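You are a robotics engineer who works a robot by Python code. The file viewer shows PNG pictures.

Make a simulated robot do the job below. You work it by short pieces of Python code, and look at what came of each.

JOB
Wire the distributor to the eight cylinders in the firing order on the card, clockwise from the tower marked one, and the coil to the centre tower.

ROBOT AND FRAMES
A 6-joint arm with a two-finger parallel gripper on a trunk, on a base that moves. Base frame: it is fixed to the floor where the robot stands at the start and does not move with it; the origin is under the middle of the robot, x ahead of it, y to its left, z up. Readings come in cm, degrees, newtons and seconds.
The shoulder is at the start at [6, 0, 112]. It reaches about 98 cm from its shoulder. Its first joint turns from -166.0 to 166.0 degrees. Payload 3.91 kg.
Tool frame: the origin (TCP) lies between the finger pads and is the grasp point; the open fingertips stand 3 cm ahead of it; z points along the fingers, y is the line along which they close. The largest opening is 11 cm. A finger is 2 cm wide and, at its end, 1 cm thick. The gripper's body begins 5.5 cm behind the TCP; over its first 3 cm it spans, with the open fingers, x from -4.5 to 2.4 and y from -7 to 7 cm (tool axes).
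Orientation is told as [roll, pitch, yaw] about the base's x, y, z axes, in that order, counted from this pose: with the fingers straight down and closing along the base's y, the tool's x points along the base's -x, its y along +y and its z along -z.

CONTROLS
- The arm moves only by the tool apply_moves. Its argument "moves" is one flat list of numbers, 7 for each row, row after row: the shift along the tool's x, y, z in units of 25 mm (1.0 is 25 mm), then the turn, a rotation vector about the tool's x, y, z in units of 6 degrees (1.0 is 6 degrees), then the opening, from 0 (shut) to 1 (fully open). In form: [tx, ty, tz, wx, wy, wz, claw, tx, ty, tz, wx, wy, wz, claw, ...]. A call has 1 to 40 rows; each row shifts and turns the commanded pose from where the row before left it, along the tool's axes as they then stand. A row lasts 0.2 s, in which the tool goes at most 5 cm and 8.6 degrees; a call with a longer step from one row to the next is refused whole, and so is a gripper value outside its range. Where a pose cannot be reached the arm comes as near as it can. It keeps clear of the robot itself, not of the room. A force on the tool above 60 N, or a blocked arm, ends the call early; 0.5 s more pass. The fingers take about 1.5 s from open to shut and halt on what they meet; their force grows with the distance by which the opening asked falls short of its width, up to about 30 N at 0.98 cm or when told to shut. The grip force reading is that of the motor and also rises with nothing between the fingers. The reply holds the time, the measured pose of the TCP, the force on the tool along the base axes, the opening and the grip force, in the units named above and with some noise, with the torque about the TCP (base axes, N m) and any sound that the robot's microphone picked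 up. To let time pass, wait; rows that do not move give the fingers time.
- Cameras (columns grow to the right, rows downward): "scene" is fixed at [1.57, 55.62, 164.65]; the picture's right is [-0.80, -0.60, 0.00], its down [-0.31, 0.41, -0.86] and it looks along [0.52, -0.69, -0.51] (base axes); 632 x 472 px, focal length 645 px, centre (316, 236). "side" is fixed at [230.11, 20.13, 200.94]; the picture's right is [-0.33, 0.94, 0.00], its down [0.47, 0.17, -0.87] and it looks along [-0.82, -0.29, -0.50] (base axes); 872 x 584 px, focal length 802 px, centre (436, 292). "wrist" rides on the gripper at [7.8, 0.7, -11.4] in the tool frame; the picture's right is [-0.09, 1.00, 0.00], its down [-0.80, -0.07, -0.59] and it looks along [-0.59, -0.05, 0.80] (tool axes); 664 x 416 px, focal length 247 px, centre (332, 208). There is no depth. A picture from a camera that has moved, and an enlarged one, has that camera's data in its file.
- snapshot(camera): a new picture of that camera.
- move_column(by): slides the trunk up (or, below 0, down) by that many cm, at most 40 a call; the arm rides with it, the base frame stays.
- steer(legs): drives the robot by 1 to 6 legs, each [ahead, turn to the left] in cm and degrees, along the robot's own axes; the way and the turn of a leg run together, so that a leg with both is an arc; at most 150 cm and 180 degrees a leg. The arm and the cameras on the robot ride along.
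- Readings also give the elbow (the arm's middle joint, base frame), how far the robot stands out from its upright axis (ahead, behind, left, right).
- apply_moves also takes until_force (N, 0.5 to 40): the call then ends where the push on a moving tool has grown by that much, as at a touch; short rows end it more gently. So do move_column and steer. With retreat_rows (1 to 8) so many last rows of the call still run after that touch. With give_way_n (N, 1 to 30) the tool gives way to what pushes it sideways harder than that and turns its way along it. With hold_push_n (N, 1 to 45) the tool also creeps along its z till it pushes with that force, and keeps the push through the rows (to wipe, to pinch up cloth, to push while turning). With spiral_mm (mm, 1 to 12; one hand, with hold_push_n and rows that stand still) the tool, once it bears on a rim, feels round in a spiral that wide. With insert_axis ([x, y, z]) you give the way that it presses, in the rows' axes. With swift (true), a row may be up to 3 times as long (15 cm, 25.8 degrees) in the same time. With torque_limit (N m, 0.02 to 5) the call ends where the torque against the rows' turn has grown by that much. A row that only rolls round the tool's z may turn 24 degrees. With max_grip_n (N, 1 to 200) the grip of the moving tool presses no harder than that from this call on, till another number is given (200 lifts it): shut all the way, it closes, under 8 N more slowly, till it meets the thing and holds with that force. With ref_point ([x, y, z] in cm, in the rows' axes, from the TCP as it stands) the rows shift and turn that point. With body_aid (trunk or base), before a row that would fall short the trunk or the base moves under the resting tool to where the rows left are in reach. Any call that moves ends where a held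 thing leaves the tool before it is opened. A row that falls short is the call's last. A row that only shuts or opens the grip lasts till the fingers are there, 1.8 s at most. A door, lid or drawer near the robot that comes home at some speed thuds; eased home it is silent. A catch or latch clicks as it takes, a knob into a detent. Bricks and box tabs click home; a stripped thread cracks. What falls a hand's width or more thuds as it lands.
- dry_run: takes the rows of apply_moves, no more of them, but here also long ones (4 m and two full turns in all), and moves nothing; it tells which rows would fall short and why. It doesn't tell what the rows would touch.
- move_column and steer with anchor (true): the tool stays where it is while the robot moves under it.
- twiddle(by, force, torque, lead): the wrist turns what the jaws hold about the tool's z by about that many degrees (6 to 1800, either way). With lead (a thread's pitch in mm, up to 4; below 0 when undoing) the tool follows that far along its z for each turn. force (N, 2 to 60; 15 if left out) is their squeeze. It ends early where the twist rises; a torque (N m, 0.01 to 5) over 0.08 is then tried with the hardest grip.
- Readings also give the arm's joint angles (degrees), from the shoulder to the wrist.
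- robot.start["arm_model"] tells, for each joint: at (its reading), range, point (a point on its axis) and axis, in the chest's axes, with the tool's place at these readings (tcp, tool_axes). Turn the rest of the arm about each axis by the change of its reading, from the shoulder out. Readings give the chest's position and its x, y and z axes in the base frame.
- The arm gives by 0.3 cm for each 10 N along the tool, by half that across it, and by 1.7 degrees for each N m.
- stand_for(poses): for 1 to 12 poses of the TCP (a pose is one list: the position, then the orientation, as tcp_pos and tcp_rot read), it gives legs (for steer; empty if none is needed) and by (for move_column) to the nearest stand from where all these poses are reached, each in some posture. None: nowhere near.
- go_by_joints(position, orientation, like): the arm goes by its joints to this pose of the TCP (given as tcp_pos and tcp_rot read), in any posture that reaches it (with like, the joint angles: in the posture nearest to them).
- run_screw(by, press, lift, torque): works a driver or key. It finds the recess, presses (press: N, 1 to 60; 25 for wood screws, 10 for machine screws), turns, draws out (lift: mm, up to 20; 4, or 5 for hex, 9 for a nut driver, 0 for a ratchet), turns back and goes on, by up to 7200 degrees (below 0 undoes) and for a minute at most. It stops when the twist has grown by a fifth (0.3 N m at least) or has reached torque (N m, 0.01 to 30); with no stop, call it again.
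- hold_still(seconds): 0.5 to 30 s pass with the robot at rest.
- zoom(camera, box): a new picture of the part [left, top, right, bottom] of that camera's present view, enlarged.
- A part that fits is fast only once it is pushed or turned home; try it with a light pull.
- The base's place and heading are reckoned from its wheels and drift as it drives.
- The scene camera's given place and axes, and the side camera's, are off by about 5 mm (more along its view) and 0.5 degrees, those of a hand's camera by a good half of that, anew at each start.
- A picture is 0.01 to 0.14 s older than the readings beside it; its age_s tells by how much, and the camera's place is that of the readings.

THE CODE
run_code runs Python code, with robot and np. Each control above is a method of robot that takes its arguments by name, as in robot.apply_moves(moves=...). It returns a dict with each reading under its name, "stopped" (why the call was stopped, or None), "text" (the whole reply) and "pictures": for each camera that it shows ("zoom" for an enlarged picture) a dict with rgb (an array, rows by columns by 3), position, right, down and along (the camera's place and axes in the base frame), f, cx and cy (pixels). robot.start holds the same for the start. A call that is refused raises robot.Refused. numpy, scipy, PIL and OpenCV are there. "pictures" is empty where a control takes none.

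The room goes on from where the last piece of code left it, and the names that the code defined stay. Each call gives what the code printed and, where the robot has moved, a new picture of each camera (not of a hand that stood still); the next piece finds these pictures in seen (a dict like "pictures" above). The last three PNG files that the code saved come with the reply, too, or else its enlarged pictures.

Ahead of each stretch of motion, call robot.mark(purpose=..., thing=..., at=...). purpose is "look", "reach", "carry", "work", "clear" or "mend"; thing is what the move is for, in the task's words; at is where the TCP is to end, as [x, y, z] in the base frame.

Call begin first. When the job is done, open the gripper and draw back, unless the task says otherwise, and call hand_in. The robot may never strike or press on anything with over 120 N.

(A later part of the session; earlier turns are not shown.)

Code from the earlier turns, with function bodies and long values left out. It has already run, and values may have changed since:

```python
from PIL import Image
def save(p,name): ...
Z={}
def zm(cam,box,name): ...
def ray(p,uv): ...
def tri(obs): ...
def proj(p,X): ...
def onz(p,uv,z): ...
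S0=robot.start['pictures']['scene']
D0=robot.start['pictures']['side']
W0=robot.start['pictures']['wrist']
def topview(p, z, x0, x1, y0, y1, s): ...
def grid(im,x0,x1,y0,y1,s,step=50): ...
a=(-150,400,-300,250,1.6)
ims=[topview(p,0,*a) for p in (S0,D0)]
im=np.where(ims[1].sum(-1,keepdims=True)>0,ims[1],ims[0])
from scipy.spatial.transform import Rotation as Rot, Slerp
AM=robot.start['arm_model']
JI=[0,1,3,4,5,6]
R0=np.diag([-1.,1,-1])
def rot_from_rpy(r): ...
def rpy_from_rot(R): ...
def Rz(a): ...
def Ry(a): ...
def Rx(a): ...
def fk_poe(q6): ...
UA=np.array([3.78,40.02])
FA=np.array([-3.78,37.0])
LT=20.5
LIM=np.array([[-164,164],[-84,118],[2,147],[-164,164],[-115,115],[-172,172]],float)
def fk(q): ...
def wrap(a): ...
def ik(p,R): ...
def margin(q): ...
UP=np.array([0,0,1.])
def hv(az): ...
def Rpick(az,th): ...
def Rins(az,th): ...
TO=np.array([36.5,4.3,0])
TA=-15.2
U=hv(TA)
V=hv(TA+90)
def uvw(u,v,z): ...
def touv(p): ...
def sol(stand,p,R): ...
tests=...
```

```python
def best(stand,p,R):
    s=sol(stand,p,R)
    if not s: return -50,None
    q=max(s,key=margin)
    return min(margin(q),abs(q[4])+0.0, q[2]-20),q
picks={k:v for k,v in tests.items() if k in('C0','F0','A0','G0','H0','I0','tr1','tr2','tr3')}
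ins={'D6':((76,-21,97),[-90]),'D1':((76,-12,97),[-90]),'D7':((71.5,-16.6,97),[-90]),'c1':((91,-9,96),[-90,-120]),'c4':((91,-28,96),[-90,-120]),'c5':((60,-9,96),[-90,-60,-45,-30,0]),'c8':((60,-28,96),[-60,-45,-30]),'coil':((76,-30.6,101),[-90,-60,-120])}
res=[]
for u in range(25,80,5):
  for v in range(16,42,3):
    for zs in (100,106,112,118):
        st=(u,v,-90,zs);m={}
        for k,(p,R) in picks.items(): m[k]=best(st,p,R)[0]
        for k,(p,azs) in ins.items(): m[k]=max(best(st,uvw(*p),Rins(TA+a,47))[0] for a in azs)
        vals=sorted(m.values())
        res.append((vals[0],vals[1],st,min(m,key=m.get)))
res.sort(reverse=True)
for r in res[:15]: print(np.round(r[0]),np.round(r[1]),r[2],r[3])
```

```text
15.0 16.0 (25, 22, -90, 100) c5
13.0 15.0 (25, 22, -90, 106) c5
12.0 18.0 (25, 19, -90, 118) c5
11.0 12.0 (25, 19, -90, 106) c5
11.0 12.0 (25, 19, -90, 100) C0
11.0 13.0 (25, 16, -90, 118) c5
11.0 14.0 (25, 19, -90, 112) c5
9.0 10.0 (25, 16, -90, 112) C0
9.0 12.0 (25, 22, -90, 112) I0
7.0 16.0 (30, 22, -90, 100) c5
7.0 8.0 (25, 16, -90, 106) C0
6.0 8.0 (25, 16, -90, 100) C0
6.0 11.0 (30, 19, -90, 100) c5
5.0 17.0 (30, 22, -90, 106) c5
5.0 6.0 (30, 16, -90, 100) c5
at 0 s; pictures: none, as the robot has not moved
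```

```python
res=[]
for u in range(25,80,5):
  for v in range(16,45,3):
    for zs in (100,106,112,118):
        st=(u,v,-90,zs);m={}
        for k,(p,R) in picks.items():
            if k!='I0': m[k]=best(st,p,R)[0]
        for k,(p,azs) in ins.items(): m[k]=max(best(st,uvw(*p),Rins(TA+a,47))[0] for a in azs)
        vals=sorted(m.values())
        res.append((vals[0],vals[1],st,min(m,key=m.get)))
res.sort(reverse=True)
for r in res[:14]: print(np.round(r[0]),np.round(r[1]),r[2],r[3])
for st in [(35,30,-90,112),(40,32,-90,112),(33,27,-90,112)]:
    print(st)
    for k,(p,R) in picks.items():
        s=sol(st,p,R); print('  ',k,s[0].round(0) if s else None)
    for k,(p,azs) in ins.items():
        for a in azs:
            s=sol(st,uvw(*p),Rins(TA+a,47)); print('  ',k,a,[x.round(0) for x in s])
```

```text
21.0 21.0 (30, 34, -90, 100) c4
19.0 24.0 (30, 34, -90, 106) c5
18.0 24.0 (30, 34, -90, 112) c5
18.0 30.0 (35, 34, -90, 100) c5
17.0 19.0 (30, 34, -90, 118) H0
17.0 20.0 (25, 25, -90, 100) c5
17.0 17.0 (25, 28, -90, 118) c4
17.0 18.0 (25, 28, -90, 106) c5
17.0 19.0 (35, 34, -90, 118) c5
16.0 27.0 (30, 31, -90, 100) c5
16.0 28.0 (40, 34, -90, 100) c5
16.0 19.0 (25, 28, -90, 112) c5
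16.0 29.0 (35, 34, -90, 106) c5
16.0 16.0 (50, 34, -90, 100) D1
(35, 30, -90, 112)
   C0 [  9.  50. 113.  -7.  62.  -3.]
   F0 [ 28.  52. 107. -21.  64. -11.]
   A0 [-15.  51. 109.  12.  64.   5.]
   G0 [ 1. 61. 82. 58. 56. 46.]
   I0 None
   H0 [-2. 70. 62. 54. 61. 59.]
   tr1 [-15.  49. 117. -63.  50. -18.]
   tr2 [-12.  57.  94. -81.  41. -43.]
   tr3 [-16.  63.  77. -82.  31. -63.]
   D6 -90 [array([-53.,  39., 108., -84.,  33., 127.]), array([-53.,  39., 108.,  96., -33., -53.])]
   D1 -90 [array([-62.,  34., 117., -84.,  37., 137.]), array([-62.,  34., 117.,  96., -37., -43.])]
   D7 -90 [array([-54.,  33., 120., -93.,  33., 139.]), array([-54.,  33., 120.,  87., -33., -41.])]
   c1 -90 [array([-71.,  47.,  92., -64.,  46., 120.]), array([-71.,  47.,  92., 116., -46., -60.])]
   c1 -120 [array([-72.,  56.,  73., -46.,  69., 126.]), array([-72.,  56.,  73., 134., -69., -54.])]
   c4 -90 [array([-56.,  58.,  69., -58.,  42.,  97.]), array([-56.,  58.,  69., 122., -42., -83.])]
   c4 -120 [array([-58.,  70.,  42., -46.,  72., 104.]), array([-58.,  70.,  42., 134., -72., -76.])]
   c5 -90 [array([ -53.,   25.,  144., -116.,   37.,  165.]), array([-53.,  25., 144.,  64., -37., -15.])]
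   c5 -60 [array([ -41.,   23.,  150., -168.,   36.,  178.]), array([-41.,  23., 150.,  12., -36.,  -2.])]
   c5 -45 [array([ -33.,   23.,  150.,  166.,   36., -178.]), array([-33.,  23., 150., -14., -36.,   2.])]
   c5 -30 [array([ -26.,   24.,  147.,  140.,   36., -172.]), array([-26.,  24., 147., -40., -36.,   8.])]
   c5 0 [array([ -18.,   27.,  138.,   92.,   40., -158.]), array([-18.,  27., 138., -88., -40.,  22.])]
   c8 -60 [array([ -24.,   34.,  122.,  168.,   19., -173.]), array([-24.,  34., 122., -12., -19.,   7.])]
   c8 -45 [array([ -20.,   34.,  121.,  131.,   23., -152.]), array([-20.,  34., 121., -49., -23.,  28.])]
   c8 -30 [array([ -16.,   36.,  117.,  102.,   29., -139.]), array([-16.,  36., 117., -78., -29.,  41.])]
   coil -90 [array([-45.,  41.,  95., -71.,  31., 104.]), array([-45.,  41.,  95., 109., -31., -76.])]
   coil -60 [array([ -39.,   37.,  102., -107.,    6.,  113.]), array([-39.,  37., 102.,  73.,  -6., -67.])]
   coil -120 [array([-48.,  49.,  79., -53.,  56., 111.]), array([-48.,  49.,  79., 127., -56., -69.])]
(40, 32, -90, 112)
   C0 [ 14.  52. 107. -11.  65.  -6.]
   F0 [ 31.  55.  98. -23.  69. -15.]
   A0 [ -9.  52. 107.   7.  66.   3.]
   G0 [ 6. 64. 76. 54. 60. 48.]
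   I0 None
   H0 [ 2. 73. 54. 51. 66. 60.]
   tr1 [ -8.  49. 115. -68.  49. -21.]
   tr2 [ -7.  58.  91. -83.  39. -46.]
   tr3 [-11.  64.  75. -83.  28. -66.]
   D6 -90 [array([-47.,  36., 113., -93.,  30., 132.]), array([-47.,  36., 113.,  87., -30., -48.])]
   D1 -90 [array([-56.,  32., 123., -94.,  35., 142.]), array([-56.,  32., 123.,  86., -35., -38.])]
   D7 -90 [array([ -48.,   31.,  125., -103.,   31.,  144.]), array([-48.,  31., 125.,  77., -31., -36.])]
   c1 -90 [array([-68.,  43., 100., -70.,  42., 125.]), array([-68.,  43., 100., 110., -42., -55.])]
   c1 -120 [array([-68.,  51.,  84., -49.,  64., 128.]), array([-68.,  51.,  84., 131., -64., -52.])]
   c4 -90 [array([-52.,  54.,  77., -63.,  37., 101.]), array([-52.,  54.,  77., 117., -37., -79.])]
   c4 -120 [array([-54.,  64.,  56., -49.,  65., 108.]), array([-54.,  64.,  56., 131., -65., -72.])]
   c5 -90 [array([ -44.,   24.,  147., -129.,   37.,  170.]), array([-44.,  24., 147.,  51., -37., -10.])]
   c5 -60 [array([ -30.,   23.,  152.,  180.,   37., -180.]), array([-30.,  23., 152.,  -0., -37.,   0.])]
   c5 -45 [array([ -22.,   23.,  150.,  154.,   37., -176.]), array([-22.,  23., 150., -26., -37.,   4.])]
   c5 -30 [array([ -16.,   24.,  147.,  128.,   37., -170.]), array([-16.,  24., 147., -52., -37.,  10.])]
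   c5 0 [array([ -10.,   28.,  137.,   83.,   43., -157.]), array([-10.,  28., 137., -97., -43.,  23.])]
   c8 -60 [array([ -17.,   34.,  122.,  154.,   20., -165.]), array([-17.,  34., 122., -26., -20.,  15.])]
   c8 -45 [array([ -13.,   35.,  120.,  120.,   25., -147.]), array([-13.,  35., 120., -60., -25.,  33.])]
   c8 -30 [array([ -10.,   37.,  115.,   94.,   32., -137.]), array([-10.,  37., 115., -86., -32.,  43.])]
   coil -90 [array([-40.,  39.,  99., -76.,  27., 106.]), array([-40.,  39.,  99., 104., -27., -74.])]
   coil -60 [array([ -33.,   36.,  104., -148.,    4.,  150.]), array([-33.,  36., 104.,  32.,  -4., -30.])]
   coil -120 [array([-44.,  46.,  85., -57.,  52., 112.]), array([-44.,  46.,  85., 123., -52., -68.])]
(33, 27, -90, 112)
   C0 [  7.  48. 119.  -6.  58.  -2.]
   F0 [ 27.  50. 113. -22.  60.  -9.]
   A0 [-18.  50. 113.  14.  61.   6.]
   G0 [-0. 58. 89. 62. 53. 42.]
   I0 None
   H0 [-4. 66. 71. 58. 57. 55.]
   tr1 [-18.  48. 121. -62.  49. -14.]
   tr2 [-15.  55.  99. -82.  42. -38.]
   tr3 [-18.  61.  83. -86.  32. -56.]
   D6 -90 [array([-57.,  39., 108., -81.,  35., 128.]), array([-57.,  39., 108.,  99., -35., -52.])]
   D1 -90 [array([-66.,  35., 117., -80.,  39., 136.]), array([-66.,  35., 117., 100., -39., -44.])]
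   D7 -90 [array([-58.,  33., 120., -89.,  36., 139.]), array([-58.,  33., 120.,  91., -36., -41.])]
   c1 -90 [array([-75.,  48.,  89., -61.,  49., 120.]), array([-75.,  48.,  89., 119., -49., -60.])]
   c1 -120 [array([-75.,  57.,  70., -44.,  72., 126.]), array([-75.,  57.,  70., 136., -72., -54.])]
   c4 -90 [array([-59.,  58.,  69., -57.,  44.,  99.]), array([-59.,  58.,  69., 123., -44., -81.])]
   c4 -120 [array([-60.,  71.,  41., -45.,  74., 106.]), array([-60.,  71.,  41., 135., -74., -74.])]
   c5 -90 [array([ -59.,   25.,  144., -109.,   38.,  164.]), array([-59.,  25., 144.,  71., -38., -16.])]
   c5 -60 [array([ -48.,   23.,  151., -159.,   37.,  177.]), array([-48.,  23., 151.,  21., -37.,  -3.])]
   c5 -45 [array([ -40.,   23.,  152.,  175.,   37., -179.]), array([-40.,  23., 152.,  -5., -37.,   1.])]
   c5 -30 [array([ -33.,   23.,  150.,  149.,   37., -175.]), array([-33.,  23., 150., -31., -37.,   5.])]
   c5 0 [array([ -23.,   26.,  141.,  100.,   39., -162.]), array([-23.,  26., 141., -80., -39.,  18.])]
   c8 -60 [array([ -28.,   32.,  126.,  177.,   21., -178.]), array([-28.,  32., 126.,  -3., -21.,   2.])]
   c8 -45 [array([ -24.,   33.,  124.,  140.,   23., -159.]), array([-24.,  33., 124., -40., -23.,  21.])]
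   c8 -30 [array([ -20.,   34.,  121.,  110.,   28., -145.]), array([-20.,  34., 121., -70., -28.,  35.])]
   coil -90 [array([-49.,  40.,  96., -70.,  33., 107.]), array([-49.,  40.,  96., 110., -33., -73.])]
   coil -60 [array([ -42.,   36.,  104., -106.,    9.,  115.]), array([-42.,  36., 104.,  74.,  -9., -65.])]
   coil -120 [array([-52.,  48.,  80., -53.,  58., 114.]), array([-52.,  48.,  80., 127., -58., -66.])]
at 0 s; pictures: none, as the robot has not moved
```

```python
ST={'r':robot.start}
def upd(r):
    ST['r']=r; return r
def cur():
    r=ST['r']; return np.array(r['tcp_pos'],float),rot_from_rpy(r['tcp_rot'])
def chest():
    r=ST['r']; return np.array(r['chest position'],float),np.array(r['chest axes'],float).T
def curq(): return np.array(ST['r']['joint angles'],float)[JI]
def fkw(q):
    c,A=chest();p,R,e,w=fk(q);return c+A@p,A@R
def ikw(p,R):
    c,A=chest();return ik(A.T@(p-c),A.T@R)
def rows_of(poses,claws,start=None):
    p,R=start if start is not None else cur();out=[]
    claws=np.broadcast_to(claws,len(poses))
    for (p2,R2),c in zip(poses,claws):
        out+=list(R.T@(p2-p)/2.5)+list(np.degrees(Rot.from_matrix(R.T@R2).as_rotvec())/6)+[float(c)]
        p,R=p2,R2
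    return [float(x) for x in out]
def resample(dense,vmax=4.0,wmax=7.5,ramp=3):
    # dense: list of (p,R); returns row poses with eased start and end
    d=[0]
    for (a,A),(b,B) in zip(dense[:-1],dense[1:]):
        d.append(d[-1]+max(np.linalg.norm(b-a)/vmax,np.degrees(Rot.from_matrix(A.T@B).magnitude())/wmax,1e-9))
    d=np.array(d);L=d[-1];n=1
    while True:
        wv=np.array([min(1,(i+1)/(ramp+0.5),(n-i)/(ramp+0.5)) for i in range(n)])
        if wv.sum()>=L: break
        n+=1
    s=np.cumsum(wv)/wv.sum()*L;s[-1]=L
    P=np.array([x[0] for x in dense]);sl=Slerp(d,Rot.from_matrix([x[1] for x in dense]))
    return [(np.array([np.interp(t,d,P[:,k]) for k in range(3)]),sl(min(t,L)).as_matrix()) for t in s]
def show(r):
    print({k:r[k] for k in ('t','stopped','tcp_pos','tcp_rot','ft_force','wrist_torque','opening','grip_force','joint angles') if k in r})
q0=curq();q1=np.array([0,6,112,0,40,0.])
dense=[fkw(q0+(q1-q0)*s) for s in np.linspace(0,1,60)]
dense[0]=cur()
ps=resample(dense,4.5);print(len(ps),ps[-1][0],min(p[2] for p,_ in ps))
mv=rows_of(ps,0.4)
print(robot.dry_run(moves=mv)['text'])
```

```text
22 [ 56.06   0.01 118.36] 118.36108128284346
every row is in reach
at 0 s; pictures: scene, wrist, side
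```

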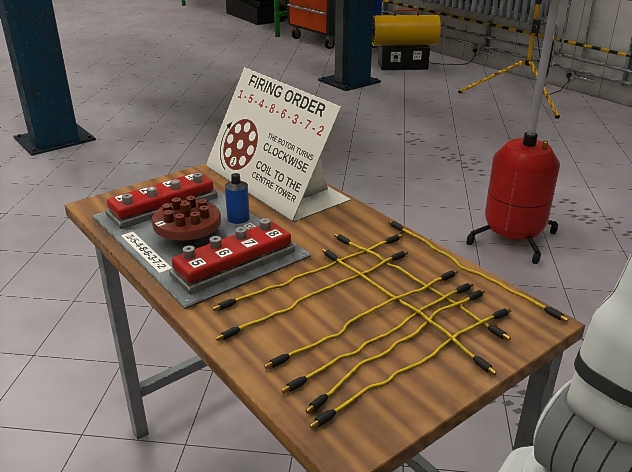

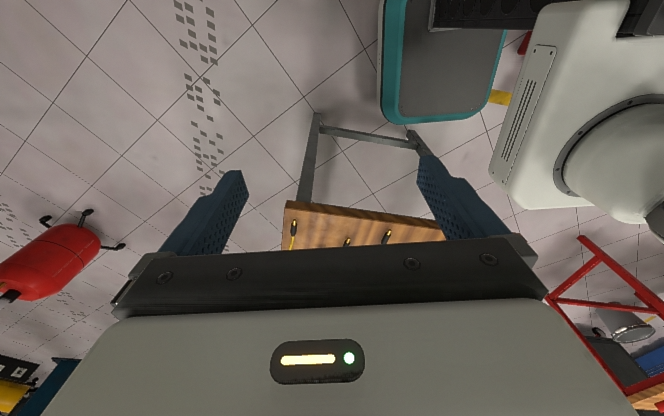

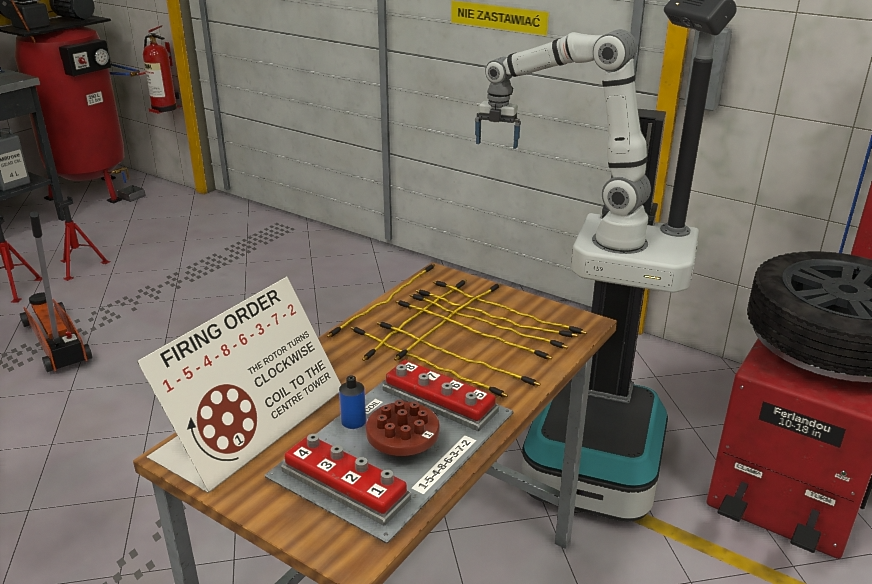

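```python
def zat(cam,X,name,k=6):
    p={'scene':S0,'side':D0}[cam];h,w=p['rgb'].shape[:2];c=proj(p,X)
    bw,bh=w/k,h/k;l=int(np.clip(round(c[0]-bw/2),0,w-bw));t=int(np.clip(round(c[1]-bh/2),0,h-bh))
    return zm(cam,[l,t,int(round(l+bw)),int(round(t+bh))],name)
for cam,pre in (('scene','s'),('side','d')):
    zat(cam,[119.5,-37.6,92],pre+'_far');zat(cam,[90,-29.8,92],pre+'_near');zat(cam,[101.5,-45,95],pre+'_coil')
p=zm('wrist',[150,120,290,270],'w_fl');p=zm('wrist',[390,120,530,270],'w_fr')
def sheet(names,out,cols=2):
    ims=[Image.open(n+'.png') for n in names];W=max(i.width for i in ims);H=max(i.height for i in ims)
    S=Image.new('RGB',(W*cols,H*((len(ims)+cols-1)//cols)))
    for k,i in enumerate(ims): S.paste(i,((k%cols)*W,(k//cols)*H))
    S.save(out+'.png')
sheet(['s_far','s_near','s_coil'],'sh1');sheet(['d_far','d_near'],'sh2');sheet(['w_fl','w_fr'],'sh3')
```

```text
at 0 s; pictures: sh1.png, sh2.png, sh3.png
```

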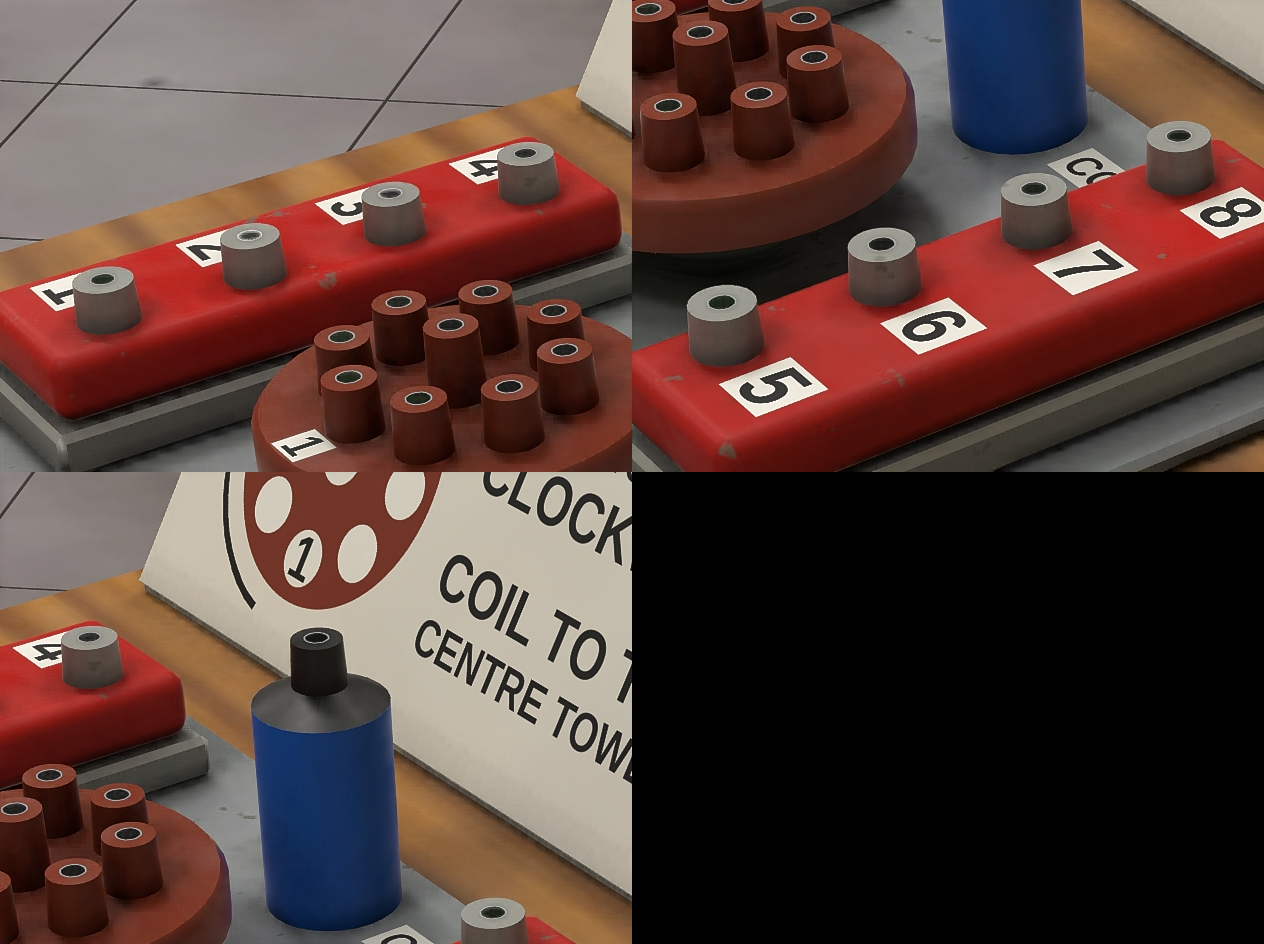

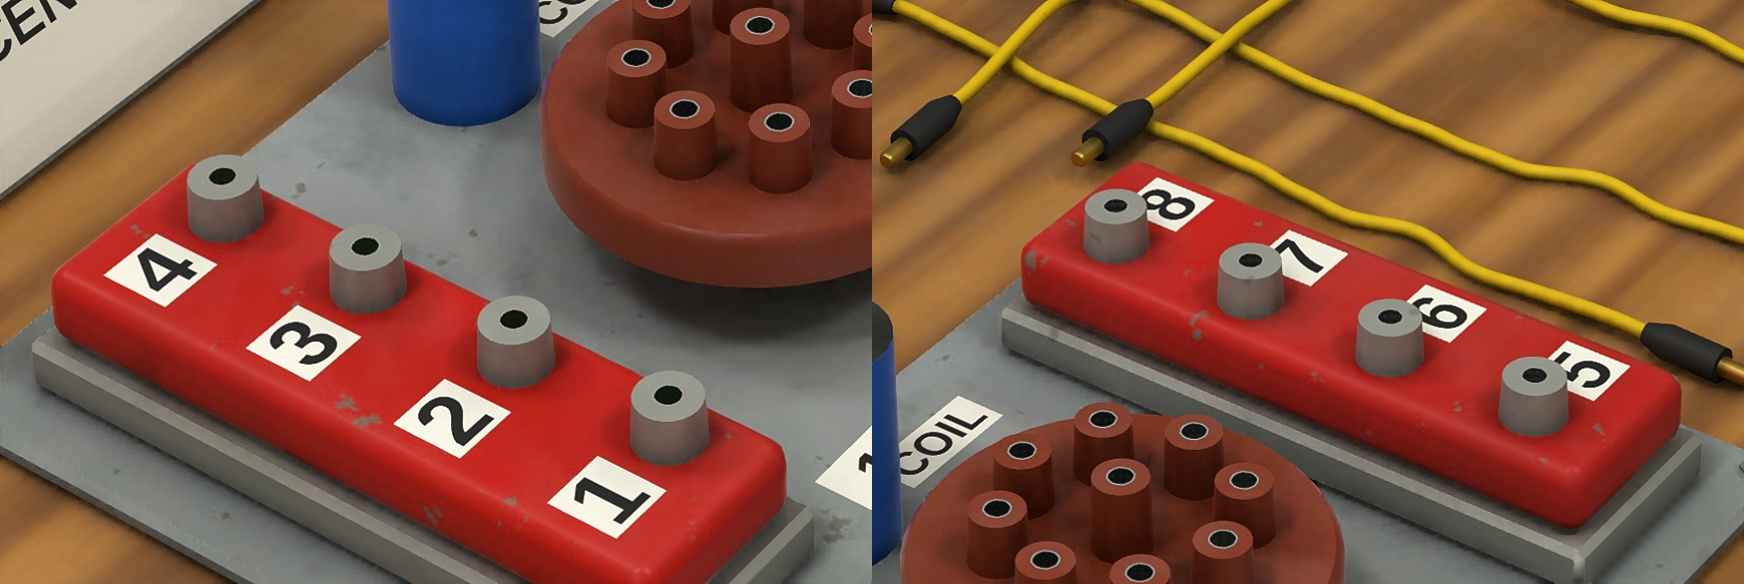

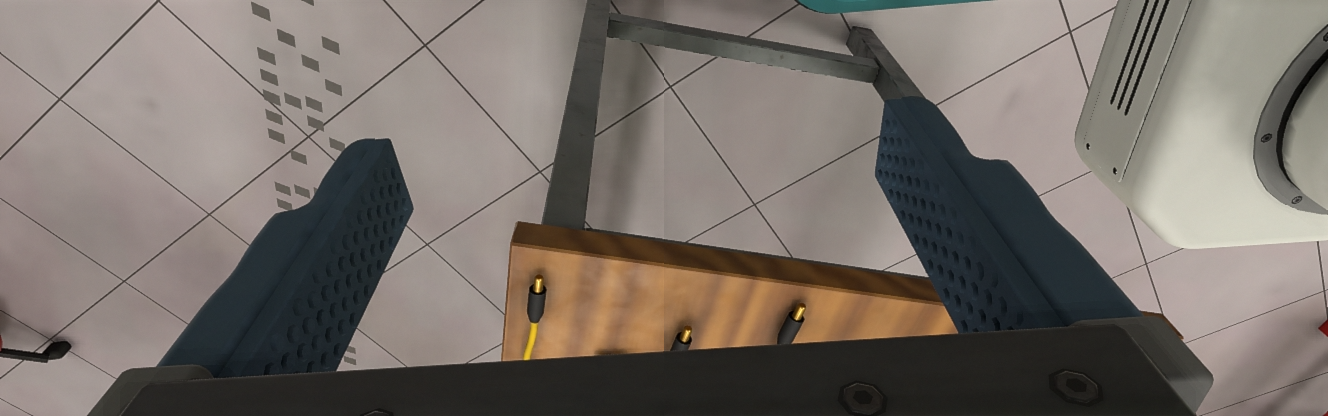

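```python
robot.mark(purpose='reach',thing='ignition leads',at=[round(float(x),1) for x in uvw(38,-8,120)])
r=upd(robot.steer(legs=[[0,-105.2]],anchor=True));show(r);print(r['robot x, y, heading'],r['stands out'])
if not r['stopped']:
    r=upd(robot.steer(legs=[[52,0],[61,90],[100,0]]));show(r);print(r['robot x, y, heading'],r['stands out'])
    print(touv([*r['robot x, y, heading'][:2],0]))
```

```text
{'t': 15.1, 'stopped': None, 'tcp_pos': [-4.82, -42.43, 120.22], 'tcp_rot': [0.0, 0.2, 0.6], 'ft_force': [0.3, -0.1, -0.3], 'wrist_torque': [-0.03, 0.0, 0.0], 'opening': 10.98, 'grip_force': 0.1, 'joint angles': [-9.4, -3.4, 0.0, 117.1, -0.2, 66.3, -95.2]}
[-0.42, -0.03, -104.3] [49.4, 26.0, 26.3, 26.3]
{'t': 29.3, 'stopped': None, 'tcp_pos': [152.86, -130.28, 120.19], 'tcp_rot': [-0.1, 0.4, 88.9], 'ft_force': [0.2, 0.4, 0.5], 'wrist_torque': [-0.03, 0.01, 0.01], 'opening': 10.98, 'grip_force': 0.2, 'joint angles': [-9.5, -3.4, 0.0, 117.0, -0.3, 66.3, -95.3]}
[110.16, -124.07, -16.0] [49.5, 26.0, 26.3, 26.3]
[ 104.74 -104.57    0.  ]
at 29 s; pictures: scene, wrist, side
```

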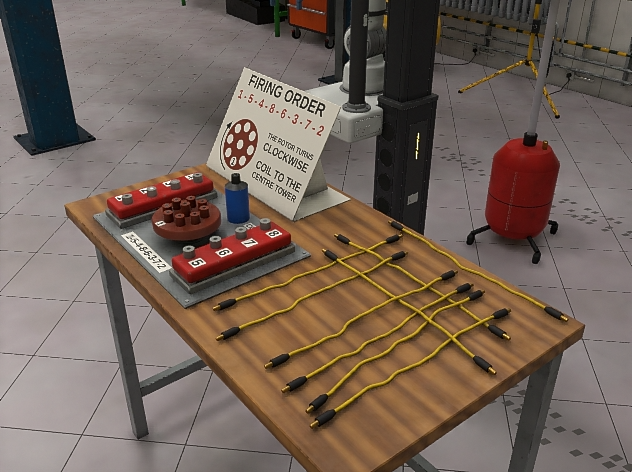

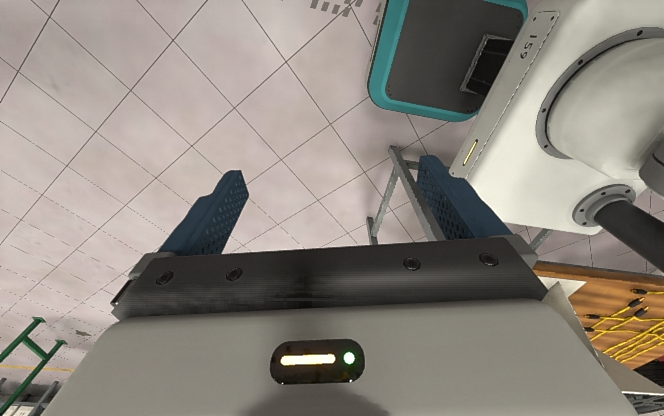

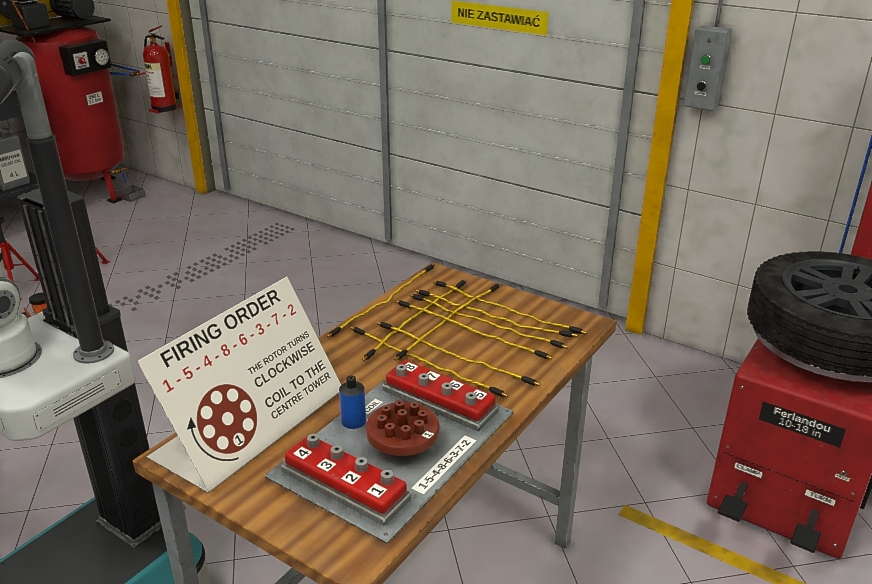

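```python
W1=seen['wrist']
a=(0,350,-250,100,2.4)
Image.fromarray(grid(topview(W1,0,*a),*a)).save('topW.png')
for uv in [(393,147),(374,247)]: print(touv(onz(W1,uv,0)))
print('leg far +v true',touv(onz(S0,(141,436),0)))
print('plugs',touv(onz(W1,(638,303),85.2)),touv(onz(W1,(592,316),85.2)),touv(onz(W1,(638,291),85.2)))
print([touv(np.array(x)) for x in ([70.97,-66.6,85.4],[77.82,-53.31,85.3],[65.03,-62.63,85.2])])
```

```text
[106.71 -59.05   0.  ]
[97.23 18.86  0.  ]
leg far +v true [105.13  -5.54   0.  ]
plugs [ 39.48 -51.32  85.2 ] [ 48.27 -42.13  85.2 ] [ 45.08 -56.9   85.2 ]
[array([ 51.85, -59.38,  85.4 ]), array([ 54.98, -44.76,  85.3 ]), array([ 45.08, -57.11,  85.2 ])]
at 29 s; pictures: topW.png
```

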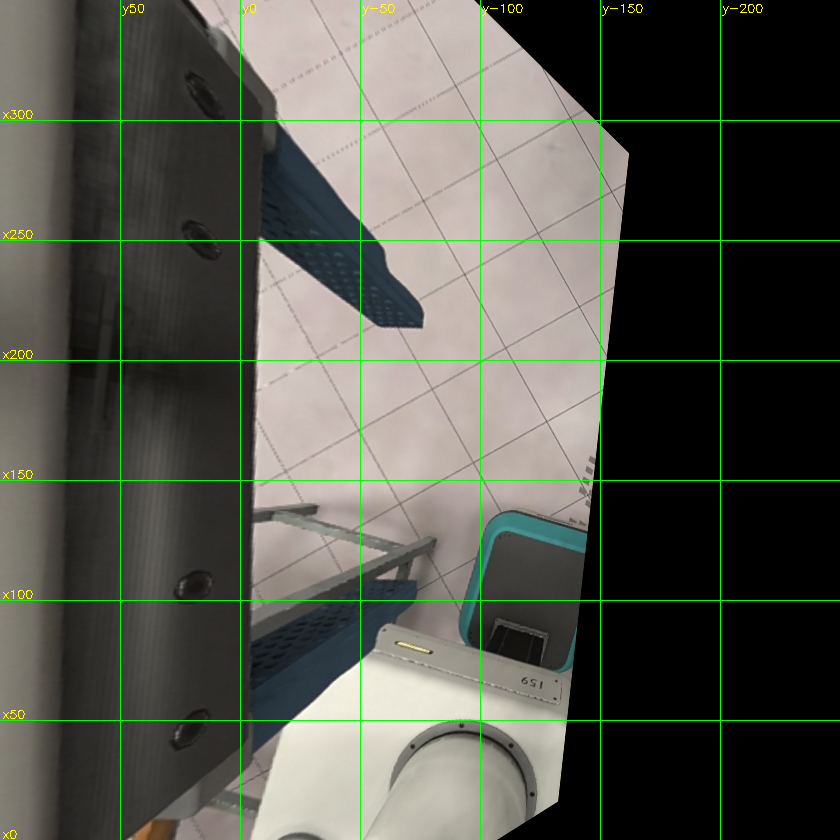

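```python
r=upd(robot.steer(legs=[[5,0],[68,90.8],[62,0]]));show(r);print(r['robot x, y, heading'],r['stands out'])
print(touv([*r['robot x, y, heading'][:2],0]))
W2=robot.snapshot(camera='wrist')['pictures']['wrist']
a=(0,350,-150,200,2.4)
Image.fromarray(grid(topview(W2,0,*a),*a)).save('topW.png')
```

```text
{'t': 39.0, 'stopped': None, 'tcp_pos': [191.01, 6.35, 120.21], 'tcp_rot': [0.1, 0.3, 179.3], 'ft_force': [0.6, 0.4, 0.4], 'wrist_torque': [-0.01, 0.0, 0.03], 'opening': 10.98, 'grip_force': 0.0, 'joint angles': [-9.4, -3.4, 0.0, 117.1, -0.3, 66.2, -95.4]}
[185.13, -36.21, 74.4] [49.5, 26.0, 26.3, 26.3]
[154.05  -0.12   0.  ]
at 39 s; pictures: scene, wrist, side, topW.png
```

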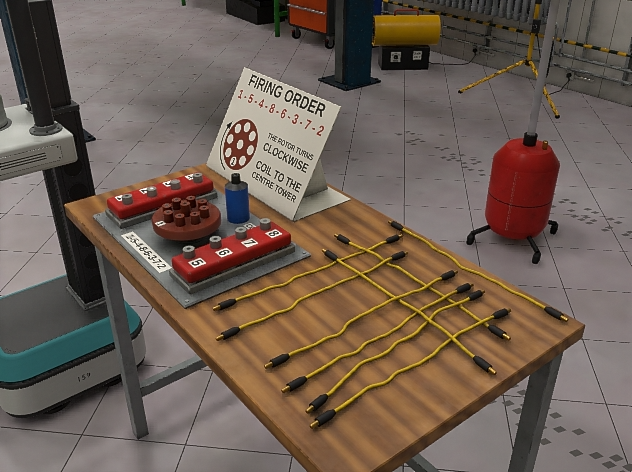

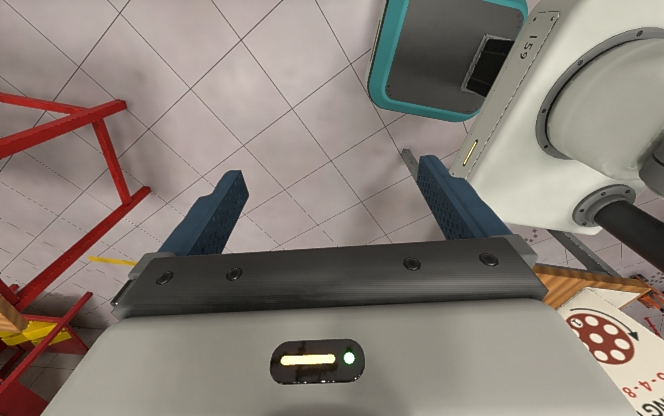

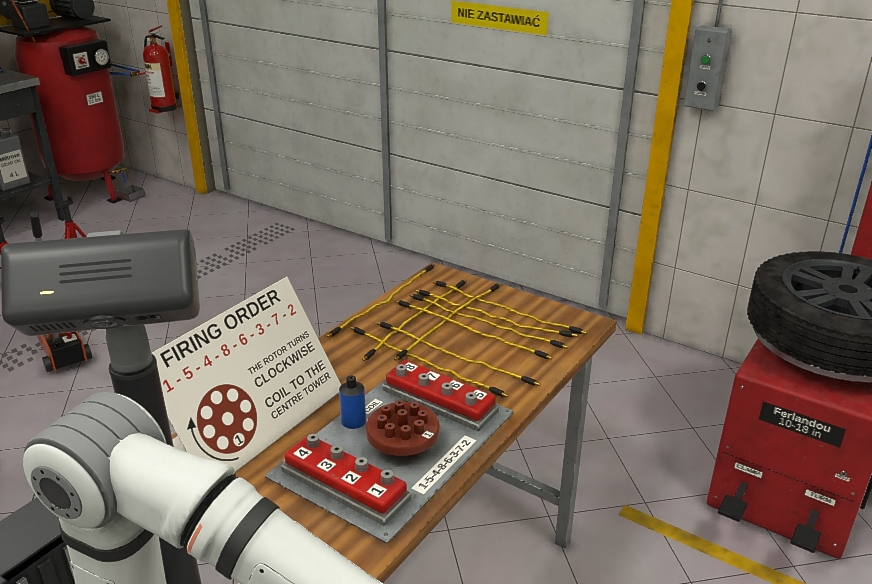

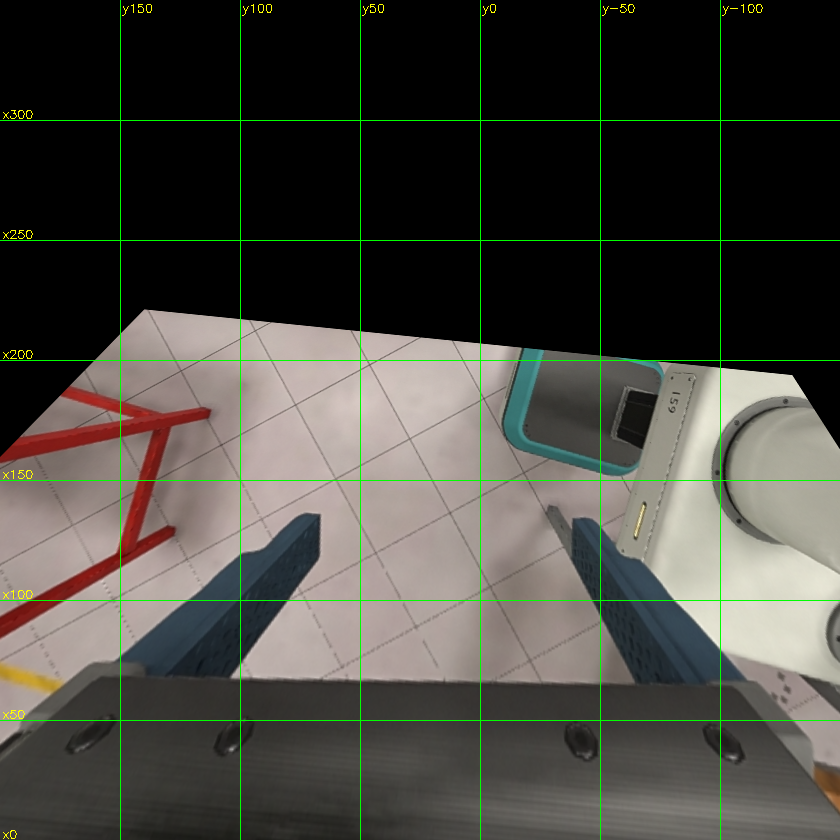

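```python
r=upd(robot.steer(legs=[[70,90.4],[58,0]]));print(r['stopped'],r['robot x, y, heading'])
pp=touv([*r['robot x, y, heading'][:2],0]);hh=wrap(r['robot x, y, heading'][2]-TA);print(pp,hh)
if not r['stopped']:
    turn=(-90-hh)%360;rad=pp[1]-31.5
    print(turn,rad)
    if 80<turn<100 and 8<rad<18:
        r=upd(robot.steer(legs=[[round(rad*np.radians(turn),1),round(turn,1)]]));show(r);print(r['robot x, y, heading'],r['chest position'],r['chest axes'])
        print(touv([*r['robot x, y, heading'][:2],0]),wrap(r['robot x, y, heading'][2]-TA))
```

```text
None [99.07, 35.34, 164.2]
[52.24 46.36  0.  ] 179.39999999999998
90.60000000000002 14.859288895979454
{'t': 52.7, 'stopped': None, 'tcp_pos': [73.1, -16.87, 120.25], 'tcp_rot': [-0.1, 0.3, -1.7], 'ft_force': [0.1, 0.2, 0.5], 'wrist_torque': [-0.02, 0.0, 0.03], 'opening': 10.98, 'grip_force': 0.1, 'joint angles': [-9.5, -3.3, 0.0, 117.0, -0.3, 66.2, -95.3]}
[79.45, 25.3, -106.8] [79.51, 25.51, 112.05] [[-0.2872, -0.9579, 0.0], [0.9579, -0.2872, -0.0002], [0.0002, -0.0001, 1.0]]
[35.94 31.53  0.  ] -91.6
at 53 s; pictures: scene, wrist, side
```

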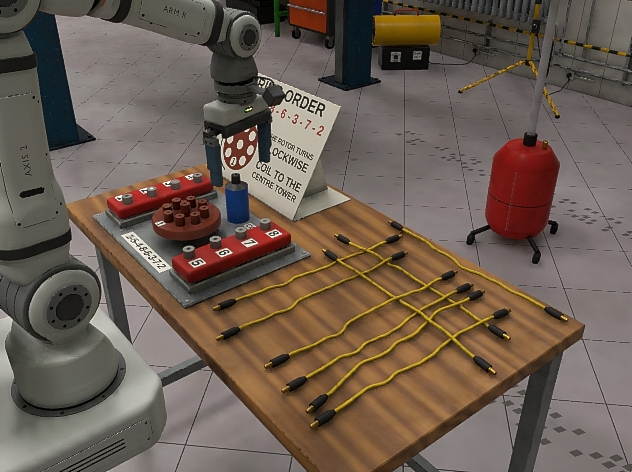

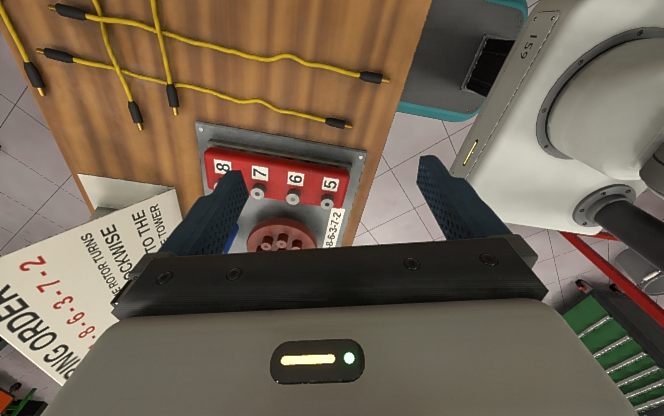

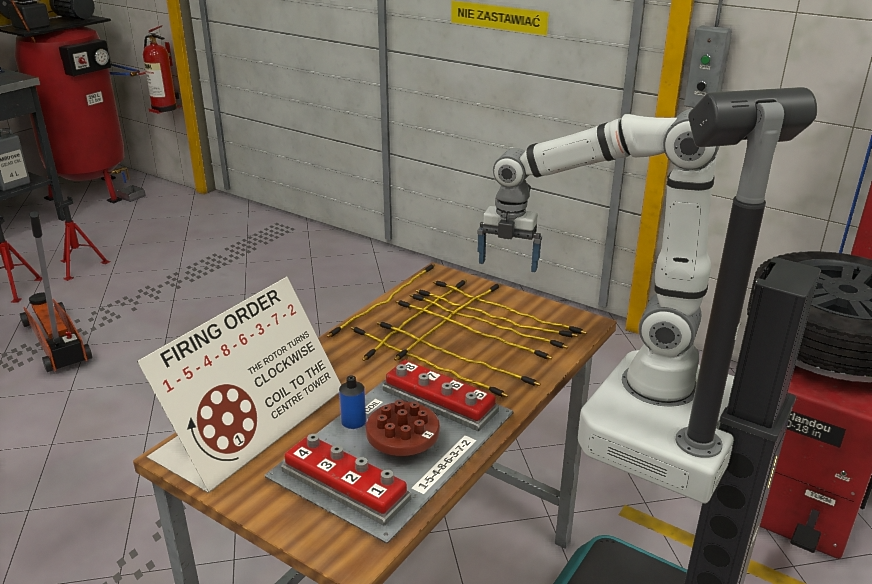

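```python
P1=dict(ST['r']);P1.pop('pictures',None)
pc,Rc=cur()
zat('scene',pc+[0,0,1],'s_tip1');zat('side',pc+[0,0,1],'d_tip1')
zm('wrist',[205,160,365,260],'w_eng1')
sheet(['s_tip1','d_tip1'],'sh1')
def upsave(name,out,k=2):
    im=Image.open(name+'.png');im.resize((im.width*k,im.height*k),Image.BICUBIC).save(out+'.png')
upsave('w_eng1','sh2')
zm('wrist',[20,0,230,140],'w_pl1');zm('wrist',[300,50,420,140],'w_pl2')
sheet(['w_pl1','w_pl2'],'sh3')
for n in ('s_tip1','d_tip1'):
    print(n,[proj(Z[n],pc+Rc@np.array([x,y,3])).round(1) for y in (-5.49,5.49) for x in (-1,1)])
```

```text
s_tip1 [array([432.1, 292.7]), array([481.4, 309.7]), array([162. , 419.7]), array([212. , 439.1])]
d_tip1 [array([286.2, 374.4]), array([302.4, 351.5]), array([569.5, 424.2]), array([583.4, 400.5])]
at 53 s; pictures: w_pl1.png, w_pl2.png, sh3.png
```

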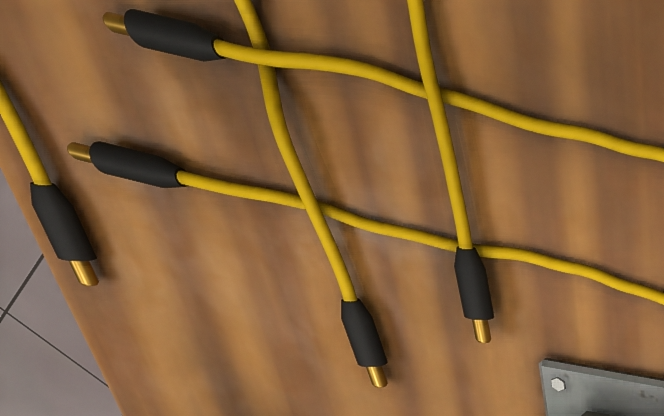

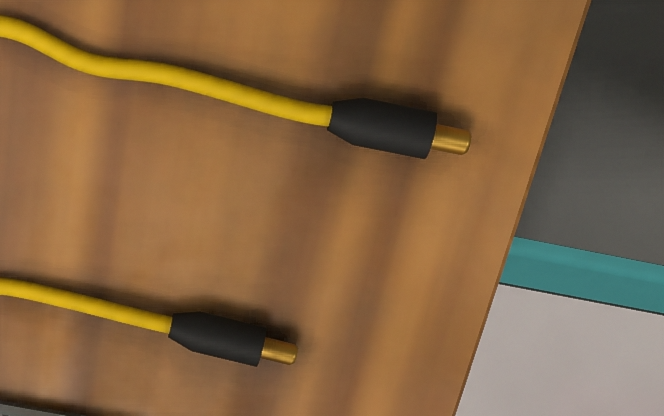

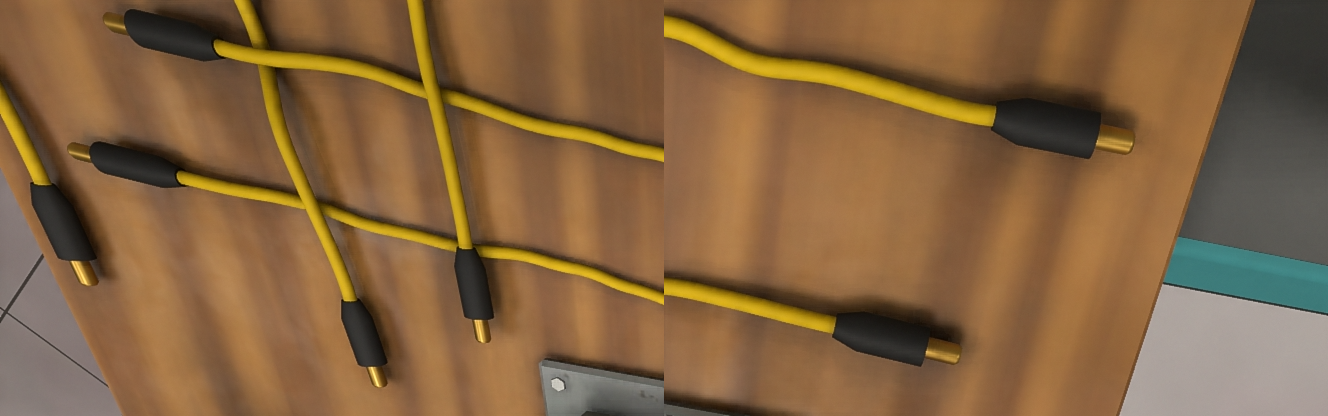

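View /workdir/runs/start0/sh1.png

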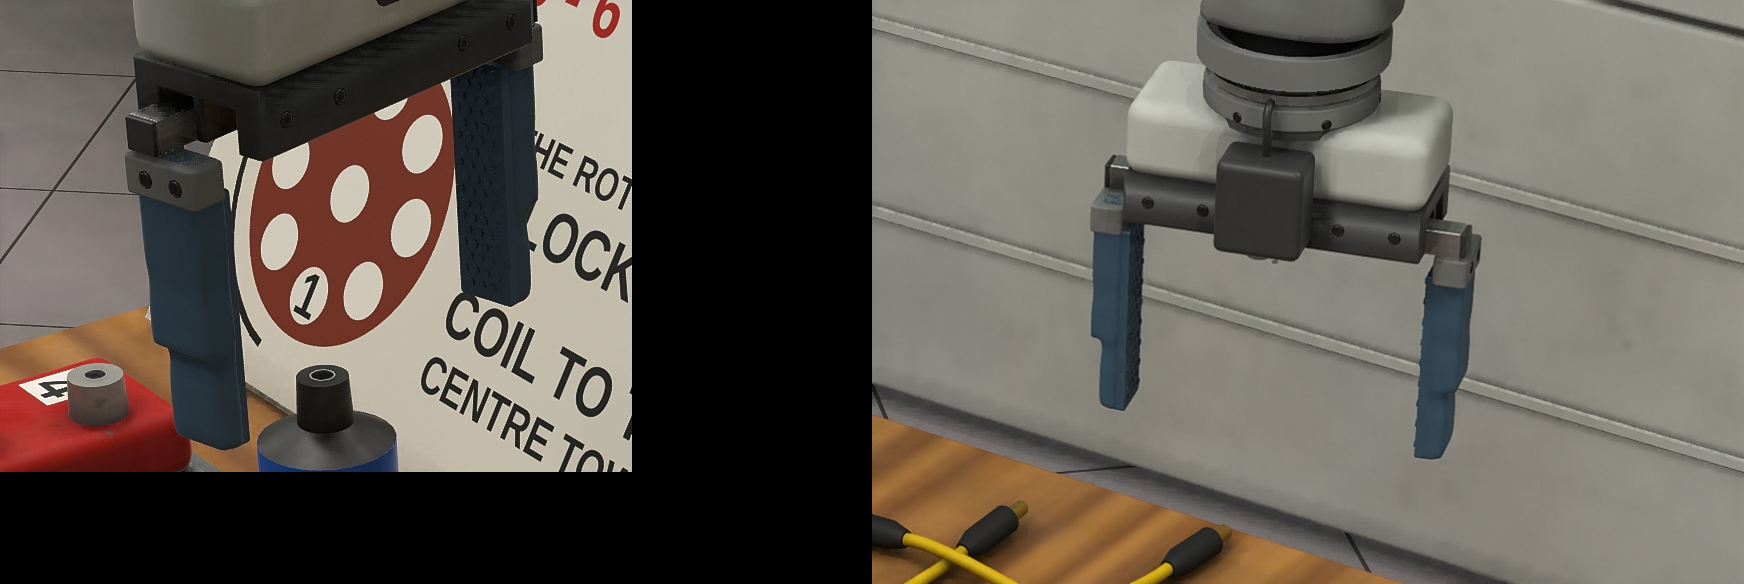

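View /workdir/runs/start0/sh2.png

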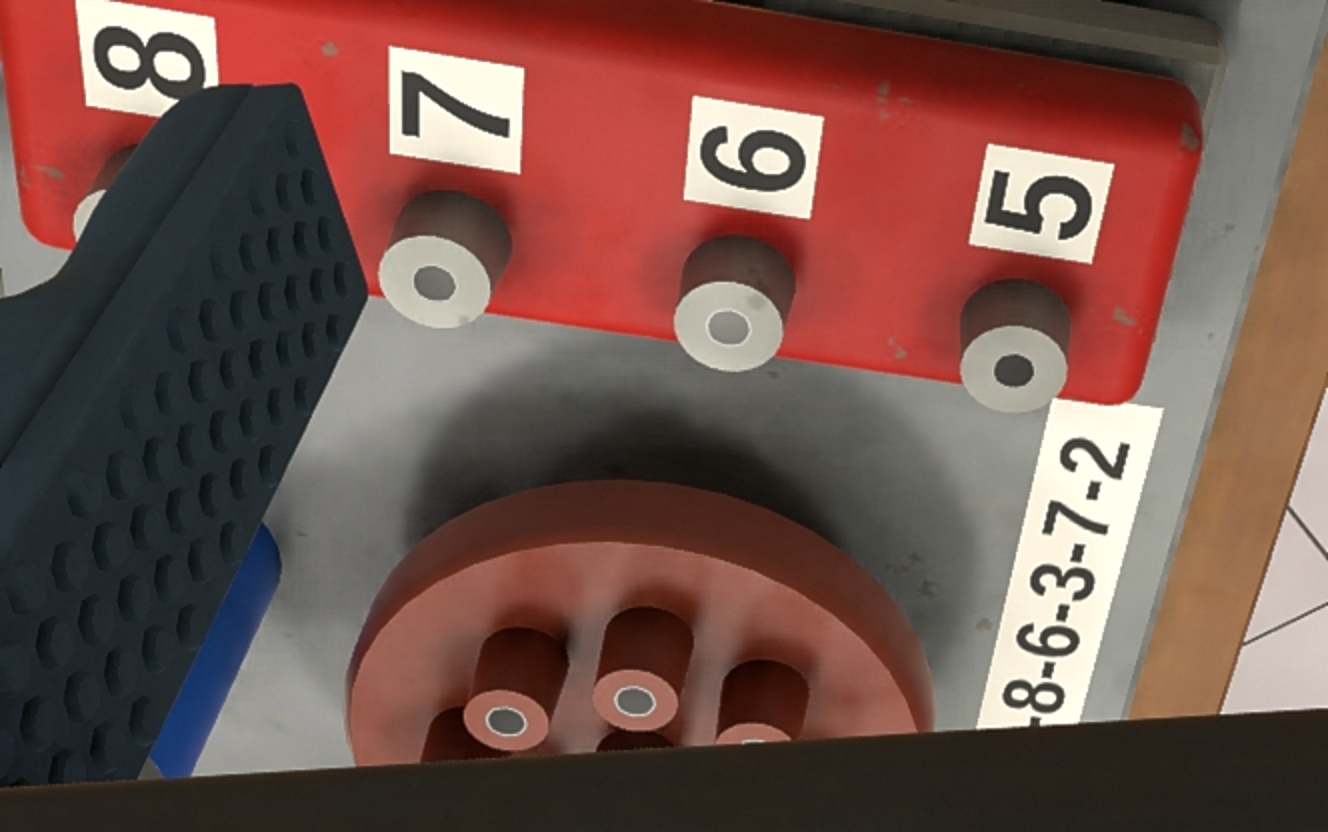

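```python
from PIL import ImageDraw
from scipy import ndimage as ndi, optimize as opt
def crop(p,c,half=40,k=5,marks=(),gamma=0.6):
    x0,y0=int(round(c[0]))-half,int(round(c[1]))-half
    a=(255*(np.asarray(p['rgb'])/255.)**gamma).astype(np.uint8)
    im=Image.fromarray(a).crop((x0,y0,x0+2*half,y0+2*half)).resize((2*half*k,2*half*k),Image.BICUBIC)
    d=ImageDraw.Draw(im);st=10 if half<=50 else 20
    for x in range((x0//st+1)*st,x0+2*half,st):
        d.line([((x-x0)*k,0),((x-x0)*k,6)],fill=(0,255,0));d.text(((x-x0)*k-8,7),str(x),fill=(0,255,0))
    for y in range((y0//st+1)*st,y0+2*half,st):
        d.line([(0,(y-y0)*k),(6,(y-y0)*k)],fill=(0,255,0));d.text((8,(y-y0)*k-5),str(y),fill=(0,255,0))
    for m in marks:
        x,y=(m[0]-x0)*k,(m[1]-y0)*k;d.ellipse([x-2,y-2,x+2,y+2],fill=(255,0,255))
    return im
def tile(ims,out,cols=3):
    W=max(i.width for i in ims);H=max(i.height for i in ims)
    S=Image.new('RGB',(W*min(cols,len(ims)),H*((len(ims)+cols-1)//cols)))
    for k,i in enumerate(ims): S.paste(i,((k%cols)*W,(k//cols)*H))
    S.save(out+'.png')
def symc(p,c,rx,ry):
    g=np.asarray(p['rgb'],float).mean(-1)
    X,Y=np.meshgrid(np.linspace(-rx,rx,31),np.linspace(-ry,ry,31));m=(X/rx)**2+(Y/ry)**2<=1;X,Y=X[m],Y[m]
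    def f(c):
        a=ndi.map_coordinates(g,[c[1]-.5+Y,c[0]-.5+X],order=1);b=a[::-1]
        return np.mean((a-b)**2)/(a.var()+1e-6)
    best=min(((f((c[0]+i,c[1]+j)),i,j) for i in range(-3,4) for j in range(-3,4)))
    c0=np.array([c[0]+best[1],c[1]+best[2]],float)
    r=opt.minimize(f,c0,method='Nelder-Mead',options={'initial_simplex':[c0,c0+[.7,0],c0+[0,.7]],'xatol':.02})
    return r.x
tile([crop(Z['s_tip1'],(215,425),45),crop(Z['s_tip1'],(495,285),45),crop(Z['d_tip1'],(248,395),45),crop(Z['d_tip1'],(562,440),45),crop(Z['w_fl'],(385,175),45),crop(Z['w_fr'],(235,135),45)],'sh1')
r=robot.zoom(camera='wrist',box=[0,0,100,100]);print(r.keys())
for i in range(5):
    r=robot.snapshot(camera='wrist');print(r.get('tcp_pos'),r.get('tcp_rot'),r['pictures']['wrist']['position'],r['pictures']['wrist']['along']*100)
```

```text
dict_keys(['stopped', 'text', '4.16 times; it has an f, cx and cy of its own', 'pictures'])
None None [ 65.35 -15.74 131.67] [ 58.69  -6.96 -80.66]
None None [ 65.35 -15.74 131.67] [ 58.69  -6.96 -80.66]
None None [ 65.35 -15.74 131.67] [ 58.69  -6.96 -80.66]
None None [ 65.35 -15.74 131.67] [ 58.69  -6.96 -80.66]
None None [ 65.35 -15.74 131.67] [ 58.69  -6.96 -80.66]
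at 53 s; pictures: sh1.png
```

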